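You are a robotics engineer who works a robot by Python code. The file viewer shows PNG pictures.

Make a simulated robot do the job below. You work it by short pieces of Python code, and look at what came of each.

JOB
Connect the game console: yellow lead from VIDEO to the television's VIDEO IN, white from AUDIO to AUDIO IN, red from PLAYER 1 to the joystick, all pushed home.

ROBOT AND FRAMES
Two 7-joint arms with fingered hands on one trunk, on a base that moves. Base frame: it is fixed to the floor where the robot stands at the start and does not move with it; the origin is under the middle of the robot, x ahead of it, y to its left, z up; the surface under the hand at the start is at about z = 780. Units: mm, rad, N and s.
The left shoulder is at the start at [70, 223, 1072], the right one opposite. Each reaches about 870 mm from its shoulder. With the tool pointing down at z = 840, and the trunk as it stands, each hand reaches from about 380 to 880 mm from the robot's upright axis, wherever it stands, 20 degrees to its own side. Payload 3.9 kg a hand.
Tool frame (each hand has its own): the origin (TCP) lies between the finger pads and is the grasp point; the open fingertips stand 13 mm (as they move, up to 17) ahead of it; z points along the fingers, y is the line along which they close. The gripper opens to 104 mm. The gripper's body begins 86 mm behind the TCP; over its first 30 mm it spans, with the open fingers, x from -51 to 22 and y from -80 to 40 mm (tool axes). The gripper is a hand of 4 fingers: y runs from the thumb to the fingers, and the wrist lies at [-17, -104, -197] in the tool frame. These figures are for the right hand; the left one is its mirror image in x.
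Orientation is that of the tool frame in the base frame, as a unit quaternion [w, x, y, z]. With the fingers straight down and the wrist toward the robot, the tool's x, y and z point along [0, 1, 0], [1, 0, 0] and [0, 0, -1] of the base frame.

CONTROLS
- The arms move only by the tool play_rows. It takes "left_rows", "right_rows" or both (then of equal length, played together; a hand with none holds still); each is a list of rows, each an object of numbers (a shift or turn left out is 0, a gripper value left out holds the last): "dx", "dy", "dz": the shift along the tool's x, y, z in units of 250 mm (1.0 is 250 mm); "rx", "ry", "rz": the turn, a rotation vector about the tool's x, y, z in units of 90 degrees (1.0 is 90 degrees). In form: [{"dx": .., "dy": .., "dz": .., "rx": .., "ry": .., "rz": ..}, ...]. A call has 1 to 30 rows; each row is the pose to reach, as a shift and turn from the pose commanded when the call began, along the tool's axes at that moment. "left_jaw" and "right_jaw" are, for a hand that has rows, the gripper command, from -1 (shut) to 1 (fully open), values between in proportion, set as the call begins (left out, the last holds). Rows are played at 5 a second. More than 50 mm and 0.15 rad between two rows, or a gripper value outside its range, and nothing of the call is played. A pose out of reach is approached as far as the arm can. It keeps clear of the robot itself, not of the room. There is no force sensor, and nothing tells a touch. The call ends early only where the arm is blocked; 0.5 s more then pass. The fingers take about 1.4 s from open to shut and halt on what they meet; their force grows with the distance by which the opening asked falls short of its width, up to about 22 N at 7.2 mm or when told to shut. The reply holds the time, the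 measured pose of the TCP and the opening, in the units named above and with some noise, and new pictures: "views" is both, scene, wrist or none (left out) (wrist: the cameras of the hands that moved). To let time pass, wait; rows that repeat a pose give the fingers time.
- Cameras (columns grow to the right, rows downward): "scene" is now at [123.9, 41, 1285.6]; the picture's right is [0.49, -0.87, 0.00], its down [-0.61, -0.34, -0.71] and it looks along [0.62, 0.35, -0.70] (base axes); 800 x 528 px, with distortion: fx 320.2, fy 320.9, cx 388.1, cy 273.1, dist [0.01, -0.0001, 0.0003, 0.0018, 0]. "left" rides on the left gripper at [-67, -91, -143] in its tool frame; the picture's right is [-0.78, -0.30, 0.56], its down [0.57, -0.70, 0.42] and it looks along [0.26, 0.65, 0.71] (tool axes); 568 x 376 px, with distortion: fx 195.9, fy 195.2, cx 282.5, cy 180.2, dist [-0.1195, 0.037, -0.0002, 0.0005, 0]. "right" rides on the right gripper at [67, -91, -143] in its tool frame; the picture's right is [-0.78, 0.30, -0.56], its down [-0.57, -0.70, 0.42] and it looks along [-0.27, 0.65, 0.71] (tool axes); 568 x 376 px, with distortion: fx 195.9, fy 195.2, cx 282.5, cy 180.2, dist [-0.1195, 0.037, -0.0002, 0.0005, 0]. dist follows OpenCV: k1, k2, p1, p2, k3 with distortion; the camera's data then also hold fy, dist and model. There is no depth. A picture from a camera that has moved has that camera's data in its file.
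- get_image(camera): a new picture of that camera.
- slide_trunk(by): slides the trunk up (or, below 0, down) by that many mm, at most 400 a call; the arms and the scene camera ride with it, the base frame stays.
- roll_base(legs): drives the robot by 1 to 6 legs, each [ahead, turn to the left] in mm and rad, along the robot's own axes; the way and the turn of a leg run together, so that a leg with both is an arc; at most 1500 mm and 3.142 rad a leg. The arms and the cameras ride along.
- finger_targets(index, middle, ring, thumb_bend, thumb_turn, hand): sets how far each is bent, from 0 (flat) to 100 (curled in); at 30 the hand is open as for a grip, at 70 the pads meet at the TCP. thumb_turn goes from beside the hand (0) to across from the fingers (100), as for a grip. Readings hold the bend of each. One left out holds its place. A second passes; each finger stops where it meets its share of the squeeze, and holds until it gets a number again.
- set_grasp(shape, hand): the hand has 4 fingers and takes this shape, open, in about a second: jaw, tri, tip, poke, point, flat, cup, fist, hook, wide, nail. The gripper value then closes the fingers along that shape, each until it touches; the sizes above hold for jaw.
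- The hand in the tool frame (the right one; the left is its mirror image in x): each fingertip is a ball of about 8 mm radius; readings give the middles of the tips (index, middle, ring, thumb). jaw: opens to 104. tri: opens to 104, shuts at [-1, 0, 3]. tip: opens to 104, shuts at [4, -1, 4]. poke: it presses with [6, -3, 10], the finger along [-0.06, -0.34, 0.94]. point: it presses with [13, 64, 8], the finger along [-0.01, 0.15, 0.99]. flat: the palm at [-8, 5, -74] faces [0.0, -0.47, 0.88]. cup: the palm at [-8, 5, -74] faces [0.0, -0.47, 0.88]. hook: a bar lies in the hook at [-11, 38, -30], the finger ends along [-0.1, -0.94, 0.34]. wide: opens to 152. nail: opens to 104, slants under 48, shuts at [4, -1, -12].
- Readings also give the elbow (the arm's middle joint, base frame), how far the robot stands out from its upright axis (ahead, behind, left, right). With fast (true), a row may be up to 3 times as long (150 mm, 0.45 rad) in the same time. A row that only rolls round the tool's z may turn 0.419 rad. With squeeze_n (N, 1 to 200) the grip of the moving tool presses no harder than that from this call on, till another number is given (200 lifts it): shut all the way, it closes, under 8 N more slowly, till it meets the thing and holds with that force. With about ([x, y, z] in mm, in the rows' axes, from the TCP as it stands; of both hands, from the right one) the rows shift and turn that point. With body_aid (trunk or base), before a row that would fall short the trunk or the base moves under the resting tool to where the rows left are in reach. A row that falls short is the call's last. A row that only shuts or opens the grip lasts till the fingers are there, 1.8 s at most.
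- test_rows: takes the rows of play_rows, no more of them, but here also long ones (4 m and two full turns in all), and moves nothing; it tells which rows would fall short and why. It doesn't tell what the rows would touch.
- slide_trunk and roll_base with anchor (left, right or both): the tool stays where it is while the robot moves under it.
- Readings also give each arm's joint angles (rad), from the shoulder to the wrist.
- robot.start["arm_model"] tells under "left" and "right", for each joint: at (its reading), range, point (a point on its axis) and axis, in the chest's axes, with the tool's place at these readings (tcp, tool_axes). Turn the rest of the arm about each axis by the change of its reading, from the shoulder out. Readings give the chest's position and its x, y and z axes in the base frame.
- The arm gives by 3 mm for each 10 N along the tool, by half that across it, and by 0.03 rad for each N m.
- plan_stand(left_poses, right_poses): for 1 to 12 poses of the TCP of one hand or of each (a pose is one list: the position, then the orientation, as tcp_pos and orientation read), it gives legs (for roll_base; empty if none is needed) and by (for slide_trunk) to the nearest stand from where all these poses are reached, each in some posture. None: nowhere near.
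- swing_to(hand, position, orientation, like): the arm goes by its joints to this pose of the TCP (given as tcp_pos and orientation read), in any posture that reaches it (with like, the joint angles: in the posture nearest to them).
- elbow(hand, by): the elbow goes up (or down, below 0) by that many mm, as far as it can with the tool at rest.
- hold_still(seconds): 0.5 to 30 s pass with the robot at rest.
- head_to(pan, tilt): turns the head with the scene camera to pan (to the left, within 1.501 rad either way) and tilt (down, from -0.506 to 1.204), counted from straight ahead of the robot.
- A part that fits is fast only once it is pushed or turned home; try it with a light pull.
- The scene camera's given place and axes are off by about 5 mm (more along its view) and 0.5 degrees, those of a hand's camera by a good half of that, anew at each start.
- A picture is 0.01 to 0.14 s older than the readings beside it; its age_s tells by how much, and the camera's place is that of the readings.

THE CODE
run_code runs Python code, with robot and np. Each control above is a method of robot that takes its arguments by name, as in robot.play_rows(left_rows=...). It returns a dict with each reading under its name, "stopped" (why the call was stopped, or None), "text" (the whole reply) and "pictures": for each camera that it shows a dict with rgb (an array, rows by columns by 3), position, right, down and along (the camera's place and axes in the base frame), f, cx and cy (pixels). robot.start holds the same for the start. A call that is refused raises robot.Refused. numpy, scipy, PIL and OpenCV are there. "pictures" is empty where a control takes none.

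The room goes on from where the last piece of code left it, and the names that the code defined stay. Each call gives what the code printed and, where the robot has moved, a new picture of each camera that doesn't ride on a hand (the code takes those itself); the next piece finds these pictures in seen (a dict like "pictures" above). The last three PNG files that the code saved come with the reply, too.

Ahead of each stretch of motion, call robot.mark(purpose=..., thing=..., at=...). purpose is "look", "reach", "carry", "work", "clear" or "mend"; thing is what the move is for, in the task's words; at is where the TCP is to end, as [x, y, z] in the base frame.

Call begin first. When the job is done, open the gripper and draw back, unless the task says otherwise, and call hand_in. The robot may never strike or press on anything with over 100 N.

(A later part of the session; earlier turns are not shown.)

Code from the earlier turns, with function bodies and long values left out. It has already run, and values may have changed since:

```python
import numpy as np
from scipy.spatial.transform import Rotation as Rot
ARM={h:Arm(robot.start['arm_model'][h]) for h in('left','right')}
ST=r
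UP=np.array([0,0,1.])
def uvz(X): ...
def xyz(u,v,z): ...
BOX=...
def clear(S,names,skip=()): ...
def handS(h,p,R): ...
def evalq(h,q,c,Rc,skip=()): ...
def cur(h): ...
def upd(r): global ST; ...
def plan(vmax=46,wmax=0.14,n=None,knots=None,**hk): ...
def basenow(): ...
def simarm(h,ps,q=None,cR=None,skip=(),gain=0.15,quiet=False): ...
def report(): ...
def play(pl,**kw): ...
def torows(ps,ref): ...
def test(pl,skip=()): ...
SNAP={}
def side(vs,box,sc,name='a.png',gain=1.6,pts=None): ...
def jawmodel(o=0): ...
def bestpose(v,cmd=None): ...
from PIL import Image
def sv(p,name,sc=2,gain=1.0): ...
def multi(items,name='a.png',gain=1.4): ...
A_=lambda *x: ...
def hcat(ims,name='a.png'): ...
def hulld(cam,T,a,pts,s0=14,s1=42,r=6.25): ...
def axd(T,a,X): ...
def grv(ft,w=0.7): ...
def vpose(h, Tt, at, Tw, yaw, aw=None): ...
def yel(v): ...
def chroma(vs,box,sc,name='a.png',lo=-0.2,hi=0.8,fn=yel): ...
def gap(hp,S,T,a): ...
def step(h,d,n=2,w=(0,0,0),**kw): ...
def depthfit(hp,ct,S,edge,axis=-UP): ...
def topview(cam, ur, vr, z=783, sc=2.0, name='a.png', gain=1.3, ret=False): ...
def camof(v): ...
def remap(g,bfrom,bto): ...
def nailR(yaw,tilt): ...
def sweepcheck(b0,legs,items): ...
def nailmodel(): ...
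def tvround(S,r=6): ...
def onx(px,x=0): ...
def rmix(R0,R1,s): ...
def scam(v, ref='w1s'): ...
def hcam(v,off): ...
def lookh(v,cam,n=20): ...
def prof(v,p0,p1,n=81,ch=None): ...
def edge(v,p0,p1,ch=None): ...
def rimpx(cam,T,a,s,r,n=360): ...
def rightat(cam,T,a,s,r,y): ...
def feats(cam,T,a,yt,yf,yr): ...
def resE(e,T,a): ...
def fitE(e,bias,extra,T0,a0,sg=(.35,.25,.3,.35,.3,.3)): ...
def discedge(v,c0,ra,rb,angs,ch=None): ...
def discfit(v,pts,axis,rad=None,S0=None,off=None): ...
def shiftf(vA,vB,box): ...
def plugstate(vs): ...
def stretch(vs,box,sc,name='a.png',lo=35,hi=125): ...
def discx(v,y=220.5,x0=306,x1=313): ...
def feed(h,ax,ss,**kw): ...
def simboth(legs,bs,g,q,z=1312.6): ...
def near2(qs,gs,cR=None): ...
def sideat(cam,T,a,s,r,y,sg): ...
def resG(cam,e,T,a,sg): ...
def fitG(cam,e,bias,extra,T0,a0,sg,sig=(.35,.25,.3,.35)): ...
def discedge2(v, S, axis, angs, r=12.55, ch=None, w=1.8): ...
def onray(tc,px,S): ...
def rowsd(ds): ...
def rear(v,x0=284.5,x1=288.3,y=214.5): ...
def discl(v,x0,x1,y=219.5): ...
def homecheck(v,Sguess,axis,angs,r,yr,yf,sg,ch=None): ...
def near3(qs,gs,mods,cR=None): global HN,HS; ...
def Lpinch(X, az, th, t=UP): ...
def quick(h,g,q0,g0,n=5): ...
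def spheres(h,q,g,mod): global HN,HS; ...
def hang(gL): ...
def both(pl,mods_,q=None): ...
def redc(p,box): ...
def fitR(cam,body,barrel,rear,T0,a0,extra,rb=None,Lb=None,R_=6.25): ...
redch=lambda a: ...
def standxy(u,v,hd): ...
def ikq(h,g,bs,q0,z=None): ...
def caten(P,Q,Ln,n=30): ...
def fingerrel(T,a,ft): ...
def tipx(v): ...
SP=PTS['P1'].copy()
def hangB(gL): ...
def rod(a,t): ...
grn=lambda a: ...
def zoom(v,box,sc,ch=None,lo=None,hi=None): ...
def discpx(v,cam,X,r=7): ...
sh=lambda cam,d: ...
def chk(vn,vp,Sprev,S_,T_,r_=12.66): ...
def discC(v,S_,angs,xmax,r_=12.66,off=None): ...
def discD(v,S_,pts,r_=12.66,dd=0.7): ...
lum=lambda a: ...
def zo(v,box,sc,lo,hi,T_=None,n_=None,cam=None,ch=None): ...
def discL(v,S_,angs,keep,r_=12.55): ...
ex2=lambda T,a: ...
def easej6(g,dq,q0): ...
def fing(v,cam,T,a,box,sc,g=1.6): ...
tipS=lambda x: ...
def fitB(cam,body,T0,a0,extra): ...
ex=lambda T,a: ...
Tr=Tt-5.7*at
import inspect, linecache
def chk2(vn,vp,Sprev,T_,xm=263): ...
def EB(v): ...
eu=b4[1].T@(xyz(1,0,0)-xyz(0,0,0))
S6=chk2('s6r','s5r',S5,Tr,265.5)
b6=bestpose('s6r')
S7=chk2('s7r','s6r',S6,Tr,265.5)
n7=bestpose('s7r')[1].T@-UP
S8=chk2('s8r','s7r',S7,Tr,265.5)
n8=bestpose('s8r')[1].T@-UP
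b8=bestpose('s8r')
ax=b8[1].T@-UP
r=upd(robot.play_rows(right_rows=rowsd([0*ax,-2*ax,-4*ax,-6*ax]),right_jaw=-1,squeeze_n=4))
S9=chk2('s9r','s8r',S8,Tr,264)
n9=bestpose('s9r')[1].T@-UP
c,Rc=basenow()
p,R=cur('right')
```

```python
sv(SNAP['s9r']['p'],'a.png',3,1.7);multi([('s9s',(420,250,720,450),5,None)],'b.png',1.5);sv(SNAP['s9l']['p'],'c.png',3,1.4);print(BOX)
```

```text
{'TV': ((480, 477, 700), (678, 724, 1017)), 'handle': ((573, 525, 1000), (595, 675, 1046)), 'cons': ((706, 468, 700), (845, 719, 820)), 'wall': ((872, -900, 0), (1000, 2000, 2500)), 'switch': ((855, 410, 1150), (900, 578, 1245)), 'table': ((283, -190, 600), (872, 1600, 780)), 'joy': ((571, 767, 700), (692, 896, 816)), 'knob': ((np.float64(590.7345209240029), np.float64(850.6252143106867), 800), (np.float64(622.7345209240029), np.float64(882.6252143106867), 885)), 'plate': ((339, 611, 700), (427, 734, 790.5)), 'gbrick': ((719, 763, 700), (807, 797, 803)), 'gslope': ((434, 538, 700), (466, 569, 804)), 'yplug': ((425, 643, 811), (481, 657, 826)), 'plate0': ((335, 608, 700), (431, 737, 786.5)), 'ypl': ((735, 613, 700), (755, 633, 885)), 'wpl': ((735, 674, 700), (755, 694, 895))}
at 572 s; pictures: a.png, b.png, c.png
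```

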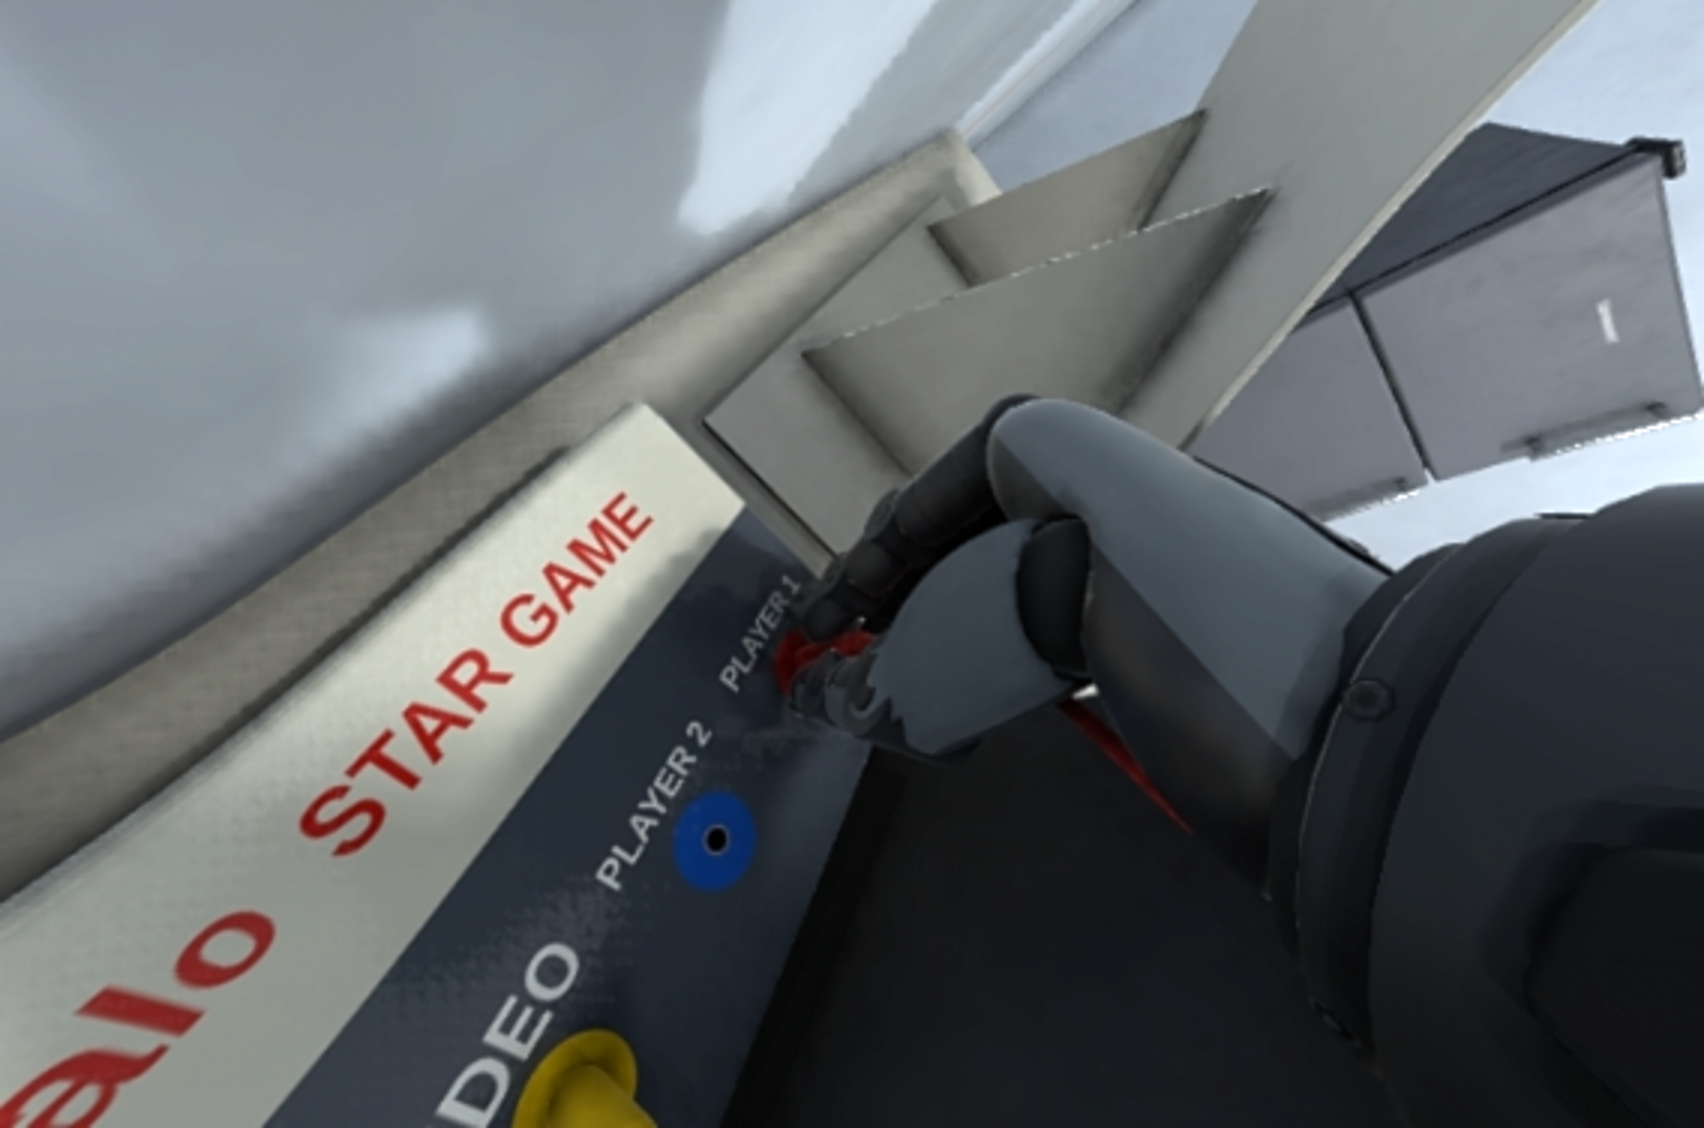

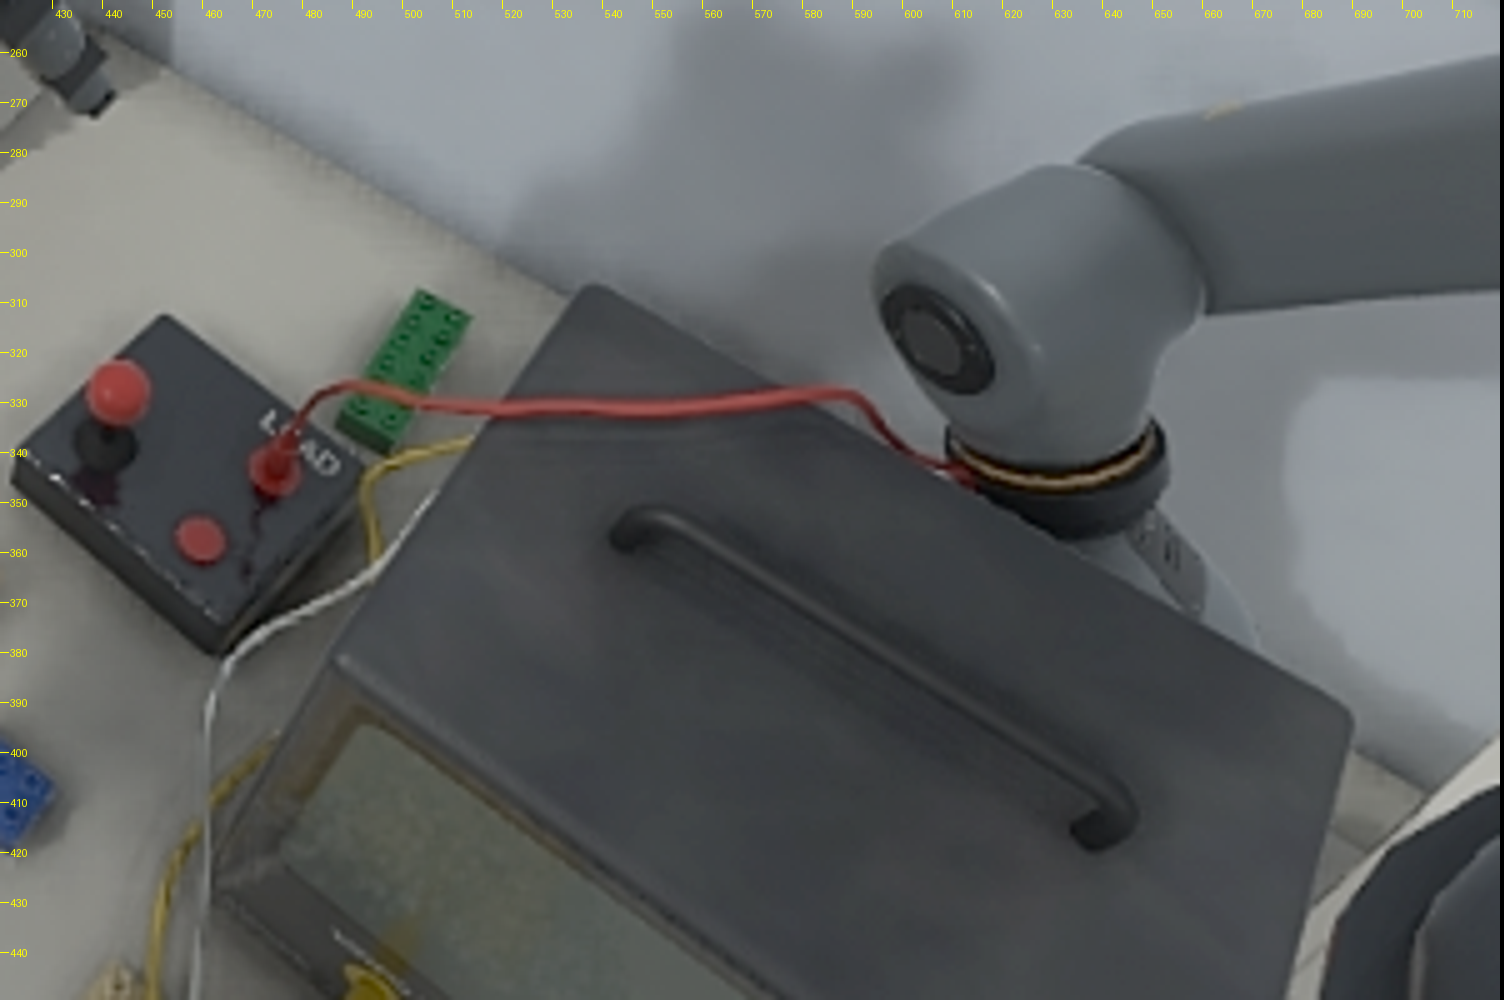

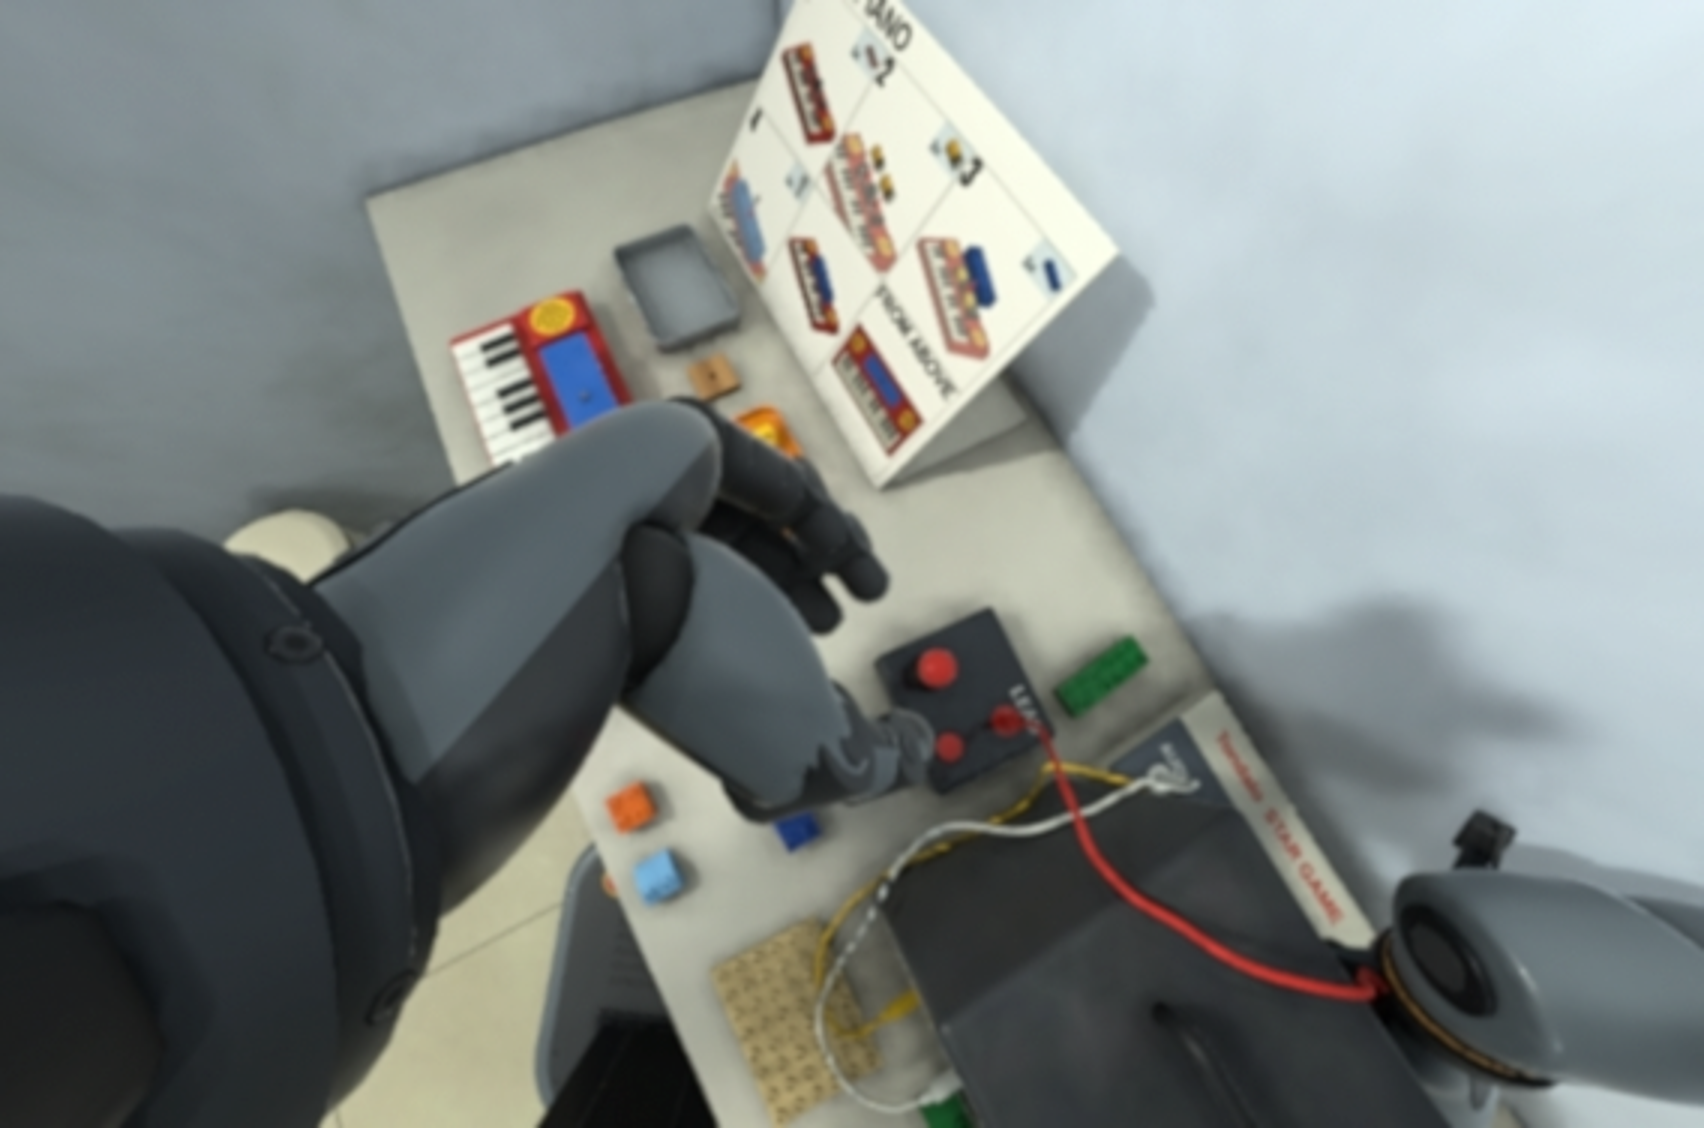

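```python
c,Rc=basenow();gR0=cur('right');q0=np.array(ST['right_joint angles']);HS,HN=jawmodel(10)
U_=xyz(1,0,0)-xyz(0,0,0);V_=xyz(0,1,0)-xyz(0,0,0)
def lean(R,ax_,deg): return Rot.from_rotvec(np.radians(deg)*ax_).as_matrix()@R
print(ARM['right'].rng)
for z in (880,940,1000,1060,1100):
    g=(xyz(746,504,z),gR0[1]);q,ok=quick('right',g,q0,gR0,8);e=evalq('right',q,c,Rc);print(z,ok,q.round(2),e,clear(handS('right',*g),HN))
for (u,v,z) in ((730,504,1060),(690,500,1110),(560,470,1130),(480,430,1130)):
  for dg in (0,15,30,45):
    g=(xyz(u,v,z),lean(gR0[1],-V_,dg));q,ok=quick('right',g,q0,gR0,10);e=evalq('right',q,c,Rc);print((u,v,z),dg,ok,q.round(2),e['arm'],e['self'],e['marg'],e['j'],clear(handS('right',*g),HN),(uvz(g[1][:,2])-uvz(np.zeros(3))).round(2))
```

```text
[[-1.15  2.97]
 [-0.4   2.57]
 [-2.57  2.57]
 [ 0.03  2.51]
 [-2.86  2.86]
 [-2.01  2.01]
 [-3.    3.  ]]
880 True [ 1.22  1.68 -2.18  1.52 -1.55  1.17 -0.67] {'arm': (45.0, 'TV', 'fore'), 'self': 228.1, 'marg': 0.39, 'j': 3, 'elbow': array([ 592.,  504., 1363.])} (26.5, 'wall', 'cam')
940 True [ 1.34  1.86 -2.14  1.65 -1.62  1.34 -0.71] {'arm': (63.3, 'switch', 'fore'), 'self': 229.6, 'marg': 0.43, 'j': 3, 'elbow': array([ 573.,  465., 1388.])} (26.5, 'wall', 'cam')
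1000 True [ 1.44  2.02 -2.06  1.74 -1.68  1.52 -0.77] {'arm': (62.7, 'switch', 'fore'), 'self': 227.6, 'marg': 0.49, 'j': 6, 'elbow': array([ 550.,  430., 1401.])} (23.1, 'switch', 'cam')
1060 True [ 1.52  2.14 -1.95  1.8  -1.71  1.7  -0.84] {'arm': (63.6, 'switch', 'fore'), 'self': 223.5, 'marg': 0.3, 'j': 6, 'elbow': array([ 529.,  403., 1404.])} (21.9, 'switch', 'cam')
1100 True [ 1.56  2.2  -1.87  1.82 -1.72  1.82 -0.89] {'arm': (74.9, 'switch', 'fore'), 'self': 220.9, 'marg': 0.19, 'j': 6, 'elbow': array([ 518.,  392., 1404.])} (21.9, 'switch', 'cam')
(730, 504, 1060) 0 True [ 1.51  2.17 -1.94  1.86 -1.72  1.71 -0.81] (79.0, 'switch', 'fore') 222.0 0.29 6 (34.2, 'switch', 'cam') [-0.14  0.   -0.99]
(730, 504, 1060) 15 True [ 1.5   2.26 -1.92  2.06 -1.9   1.65 -0.56] (128.9, 'switch', 'fore') 217.0 0.3 2 (39.4, 'TV', 'ring') [ 0.12  0.   -0.99]
(730, 504, 1060) 30 True [ 1.49  2.3  -1.94  2.23 -2.12  1.62 -0.29] (142.5, 'handle', 'fore') 214.0 0.26 2 (34.6, 'TV', 'ring') [ 0.37  0.   -0.93]
(730, 504, 1060) 45 True [ 1.46  2.27 -2.    2.35 -2.36  1.65  0.02] (107.6, 'handle', 'fore') 216.3 0.16 4 (32.4, 'TV', 'ring') [ 0.6  0.  -0.8]
(690, 500, 1110) 0 True [ 1.54  2.34 -1.81  2.04 -1.72  1.88 -0.81] (128.6, 'switch', 'fore') 211.6 0.13 6 (69.3, 'switch', 'cam') [-0.14  0.   -0.99]
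(690, 500, 1110) 15 True [ 1.53  2.44 -1.79  2.23 -1.88  1.81 -0.6 ] (175.3, 'switch', 'fore') 203.1 0.13 2 (81.0, 'TV', 'mid') [ 0.12  0.   -0.99]
(690, 500, 1110) 30 True [ 1.51  2.49 -1.8   2.41 -2.07  1.76 -0.37] (188.7, 'handle', 'fore') 196.6 0.07 2 (75.5, 'TV', 'ring') [ 0.37  0.   -0.93]
(690, 500, 1110) 45 False [ 0.26  2.54 -0.82  2.48 -1.89  1.32  0.22] (157.8, 'handle', 'fore') 167.4 0.03 2 (69.1, 'TV', 'ring') [ 0.6  0.  -0.8]
(560, 470, 1130) 0 False [ 1.3   2.54 -1.63  2.48 -1.59  1.88 -0.62] (213.3, 'handle', 'fore') 185.5 0.03 2 (79.5, 'handle', 'thumb') [-0.14  0.   -0.99]
(560, 470, 1130) 15 False [ 1.26  2.54 -1.58  2.48 -1.66  1.84 -0.47] (213.6, 'handle', 'fore') 184.2 0.03 2 (78.8, 'handle', 'thumb') [ 0.12  0.   -0.99]
(560, 470, 1130) 30 False [ 0.47  2.54 -0.92  2.48 -1.52  1.53 -0.12] (193.6, 'handle', 'fore') 168.6 0.03 2 (78.3, 'handle', 'thumb') [ 0.37  0.   -0.93]
(560, 470, 1130) 45 False [-0.57  2.54  0.01  2.48 -1.58  1.55  0.7 ] (138.2, 'handle', 'fore') 103.7 0.03 2 (78.1, 'handle', 'thumb') [ 0.6  0.  -0.8]
(480, 430, 1130) 0 False [ 0.97  2.54 -1.49  2.48 -1.46  1.77 -0.63] (191.9, 'handle', 'fore') 177.0 0.03 2 (103.8, 'TV', 'thumb') [-0.14  0.   -0.99]
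(480, 430, 1130) 15 False [ 1.34  2.54 -1.75  2.48 -1.67  1.93 -0.46] (190.6, 'handle', 'fore') 187.1 0.03 2 (103.2, 'TV', 'thumb') [ 0.12  0.   -0.99]
(480, 430, 1130) 30 False [-1.12  1.94  0.6   2.48 -1.66  1.98  0.51] (147.4, 'TV', 'fore') 92.5 0.03 4 (102.8, 'TV', 'thumb') [ 0.37  0.   -0.93]
(480, 430, 1130) 45 False [ 1.54 -0.37 -2.52  2.48 -1.37  1.    2.32] (197.8, 'TV', 'fore') -65.9 0.03 4 (102.7, 'TV', 'thumb') [ 0.6  0.  -0.8]
at 572 s; pictures: none, as the robot has not moved
```

```python
HS,HN=jawmodel(14)
pc=(gR0[0]+2.8*UP,gR0[1]) # commanded pose once the pull is let go
ks_=[(xyz(747,504,900),gR0[1]),(xyz(745,504,975),gR0[1])]
pl=plan(right=ks_,vmax=26);ok=test(pl,skip=('cons',))
if ok:
    robot.mark(purpose='clear',thing="red plug in the console's PLAYER 1",at=[float(x) for x in ks_[-1][0].round()])
    r=upd(robot.play_rows(right_rows=[{}],right_jaw=-0.45,squeeze_n=12));print(r['stopped'],ST['right_fingertips'],ST['right_width'])
    lookh('t0r','right',30)
    pl=plan(right=ks_,vmax=26);r=play(pl);report()
    lookh('t1r','right',40);lookh('t1s','scene',10)
    sv(SNAP['t1r']['p'],'a.png',3,1.6);multi([('t1s',(420,250,720,450),5,None)],'b.png',1.5);side(['s9r','t0r'],(246,200,304,242),13,'c.png',1.9)
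```

```text
right 7 rows hand (25.5, 'wall', 'cam', 2) arm (31.0, 'TV', 'fore', 0) marg (0.38, 3, 0) self 226.6 q [ 1.41  1.96 -2.1   1.71 -1.66  1.44 -0.74] elbow [ 559.  443. 1397.]
['every row is in reach']
None [[9.0, 22.1, 4.2], [-10.9, 21.0, 4.4], [-31.0, 22.6, 0.3], [-0.1, -22.9, 3.1]] 28.4
right err [ 0.68  0.49 -1.1 ] mrad [ 0.17 -1.99 -0.  ]
["right joints allow a turn about the tool's z of: [6.283, -1.571]"]
left [ 446.1  923.8 1148.3] w 38.3 q [ 1.61  0.64 -1.31  1.79 -1.85  1.18 -0.88] elbow [23.0, 1074.5, 1371.3] arm (318.6, 'TV', 'fore') hand (187.2, 'TV', 'thumb')
right [704.7 560.3 973.9] w 28.7 q [ 1.35  1.95 -2.04  1.71 -1.66  1.44 -0.73] elbow [558.1, 444.2, 1397.2] arm (64.0, 'switch', 'fore') hand (27.1, 'wall', 'cam')
t 574.6 chest [80.2, 613.4, 1309.4] [80.0, 612.7, 1.057]
at 575 s; pictures: scene, a.png, b.png, c.png
```

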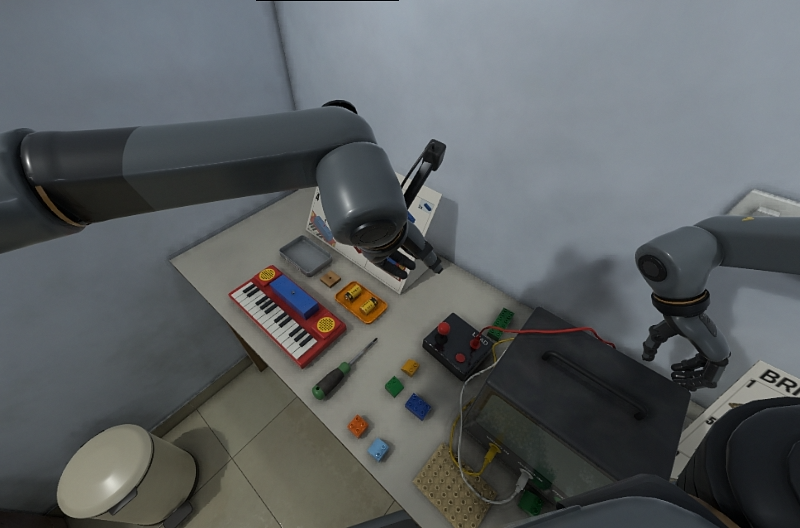

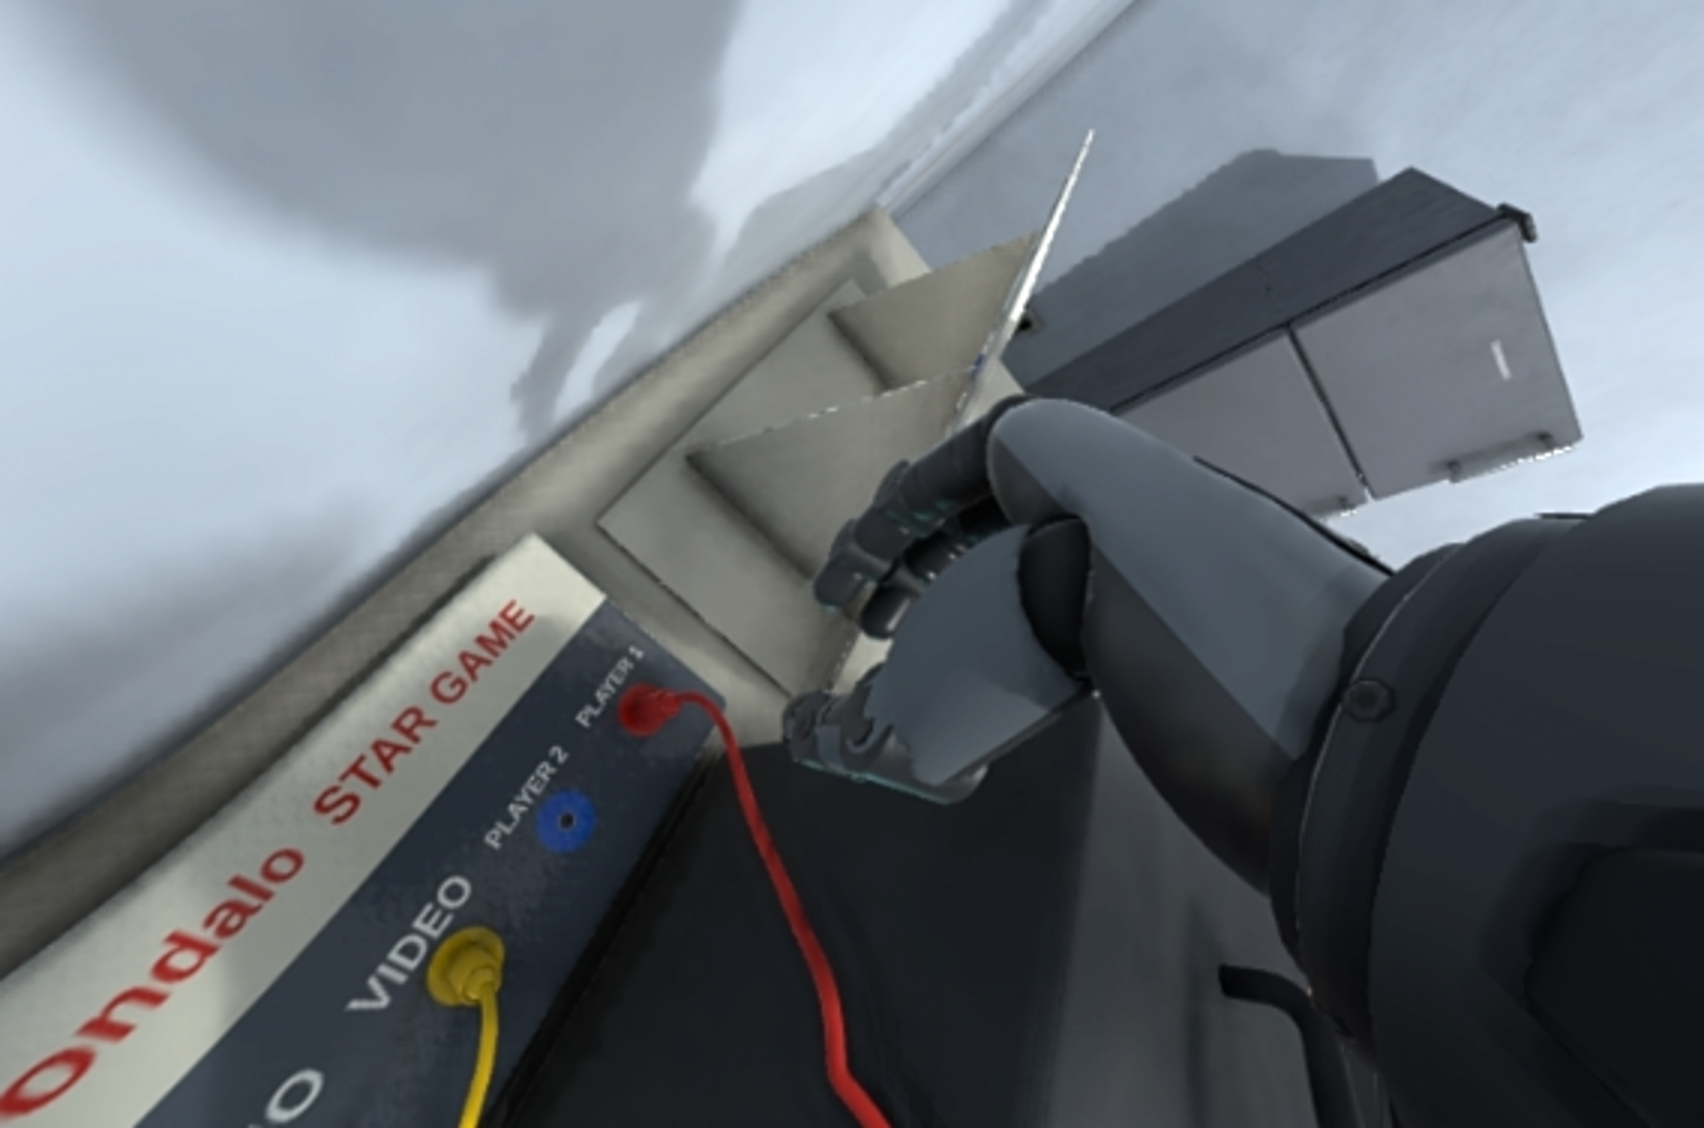

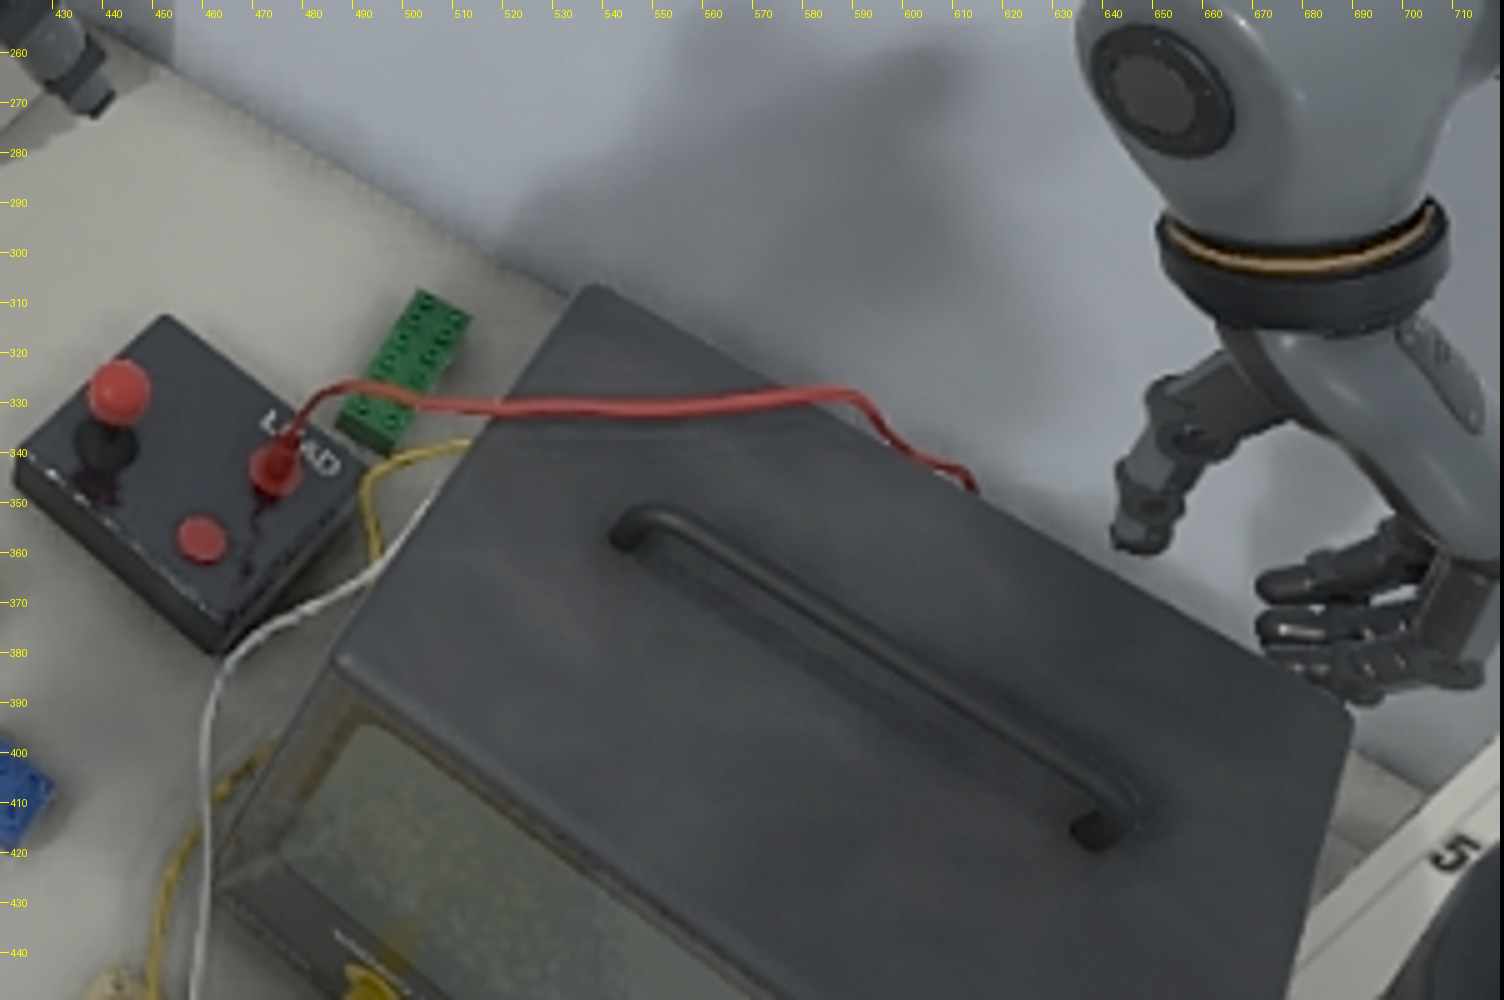

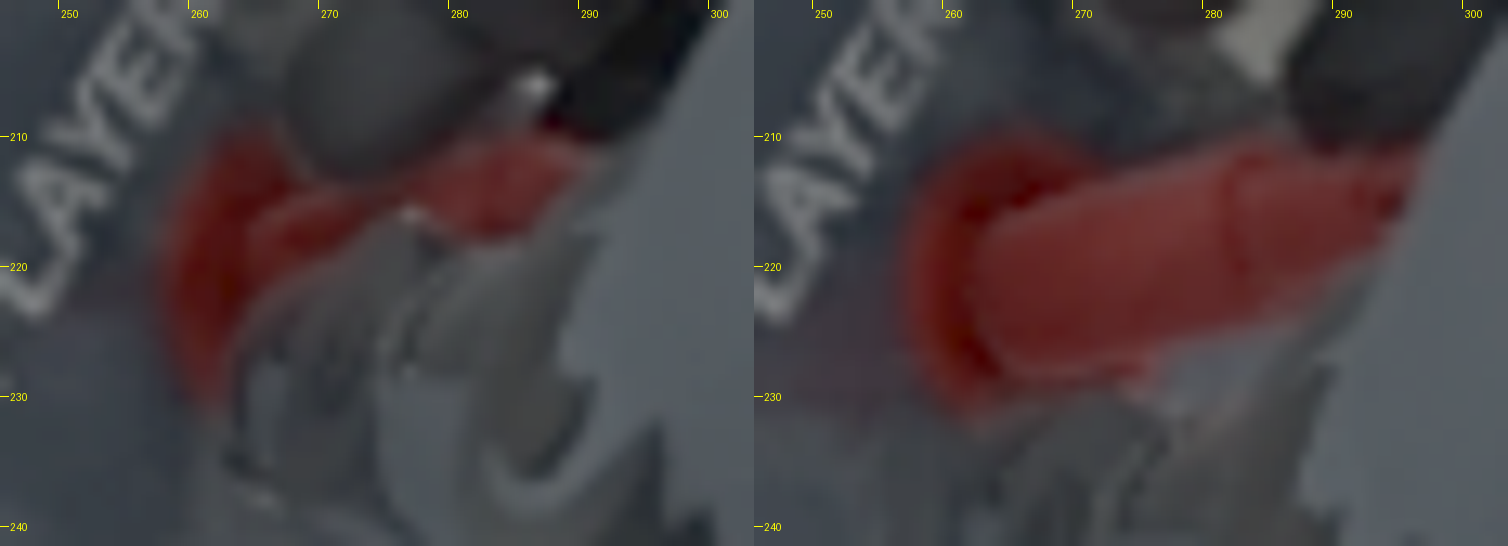

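```python
S_,n_=discL('t0r',SP,np.arange(90,272,8),lambda e:e[:,0]<266,12.5)
Image.fromarray(zo('t0r',(250,204,300,236),24,5,90,S_+14*n_,n_,ch=lambda a:a[...,0])).save('c.png')
c,Rc=basenow();gR0=cur('right');q0=np.array(ST['right_joint angles']);HS,HN=jawmodel(48)
ks_=[easej6((xyz(738,500,1055),gR0[1]),0.06,q0),easej6((xyz(712,490,1135),gR0[1]),0.25,q0)]
pl=plan(right=ks_,vmax=34);ok=test(pl);print([clear(handS('right',*g),HN) for g in pl['right']])
print('left open',clear(handS('left',*cur('left')),HN))
if ok and min(clear(handS('right',*g),HN)[0] for g in pl['right'])>15:
    robot.mark(purpose='clear',thing="hands clear of the console and its leads",at=[float(x) for x in ks_[-1][0].round()])
    rr=torows(pl['right'],cur('right'))
    r=upd(robot.play_rows(right_rows=rr,left_rows=[{} for _ in rr],right_jaw=1,left_jaw=1));print(r['stopped']);report()
    lookh('t2r','right',60);lookh('t2s','scene',30);lookh('t2l','left',40)
    sv(SNAP['t2r']['p'],'a.png',3,1.5);multi([('t2s',(400,280,640,528),6,None)],'b.png',1.5)
```

```text
t0r centre [ 1.01  0.5  23.34] [266.39 221.71] r 11.75 res [-7.7 -4.2  0.9  3.4  3.4  3.3  2.5  1.5  0.7 -0.9 -2.2 -2.3 -1.5 -1.4 -0.8 -0.6 -0.4 -0.2  0.3  1.2]
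t0r centre [ 1.    0.5  23.34] [266.4  221.72] r 11.76 res [-7.4 -4.3  0.6  3.4  3.3  3.2  2.5  1.6  0.8 -0.8 -2.2 -2.4 -1.5 -1.4 -0.8 -0.6 -0.4 -0.2  0.3  1.2]
right ik fail row 6
right 7 rows hand (15.9, 'card', 'index', 1) arm (63.9, 'switch', 'fore', 0) marg (0.03, 2, 6) self 184.0 q [ 1.26  2.54 -1.56  2.1  -1.63  1.58 -0.96] elbow [ 434.  345. 1441.]
['every row is in reach']
[(15.9, 'card', 'mid'), (15.9, 'card', 'index'), (23.9, 'card', 'index'), (34.3, 'switch', 'cam'), (51.0, 'switch', 'cam'), (77.5, 'switch', 'cam'), (86.0, 'card', 'index')]
left open (179.3, 'TV', 'thumb')
None
left [ 446.3  923.9 1148.4] w 101.6 q [ 1.61  0.64 -1.31  1.79 -1.86  1.18 -0.88] elbow [22.7, 1073.8, 1370.6] arm (317.9, 'TV', 'fore') hand (179.4, 'TV', 'thumb')
right [ 671.5  543.3 1133.9] w 96.1 q [ 1.46  2.56 -1.68  2.11 -1.72  1.67 -0.96] elbow [437.4, 333.9, 1411.4] arm (148.2, 'wall', 'fore') hand (86.0, 'card', 'index')
t 576.5 chest [80.7, 612.3, 1310.9] [80.0, 612.7, 1.057]
at 612 s; pictures: scene, c.png, a.png, b.png
```

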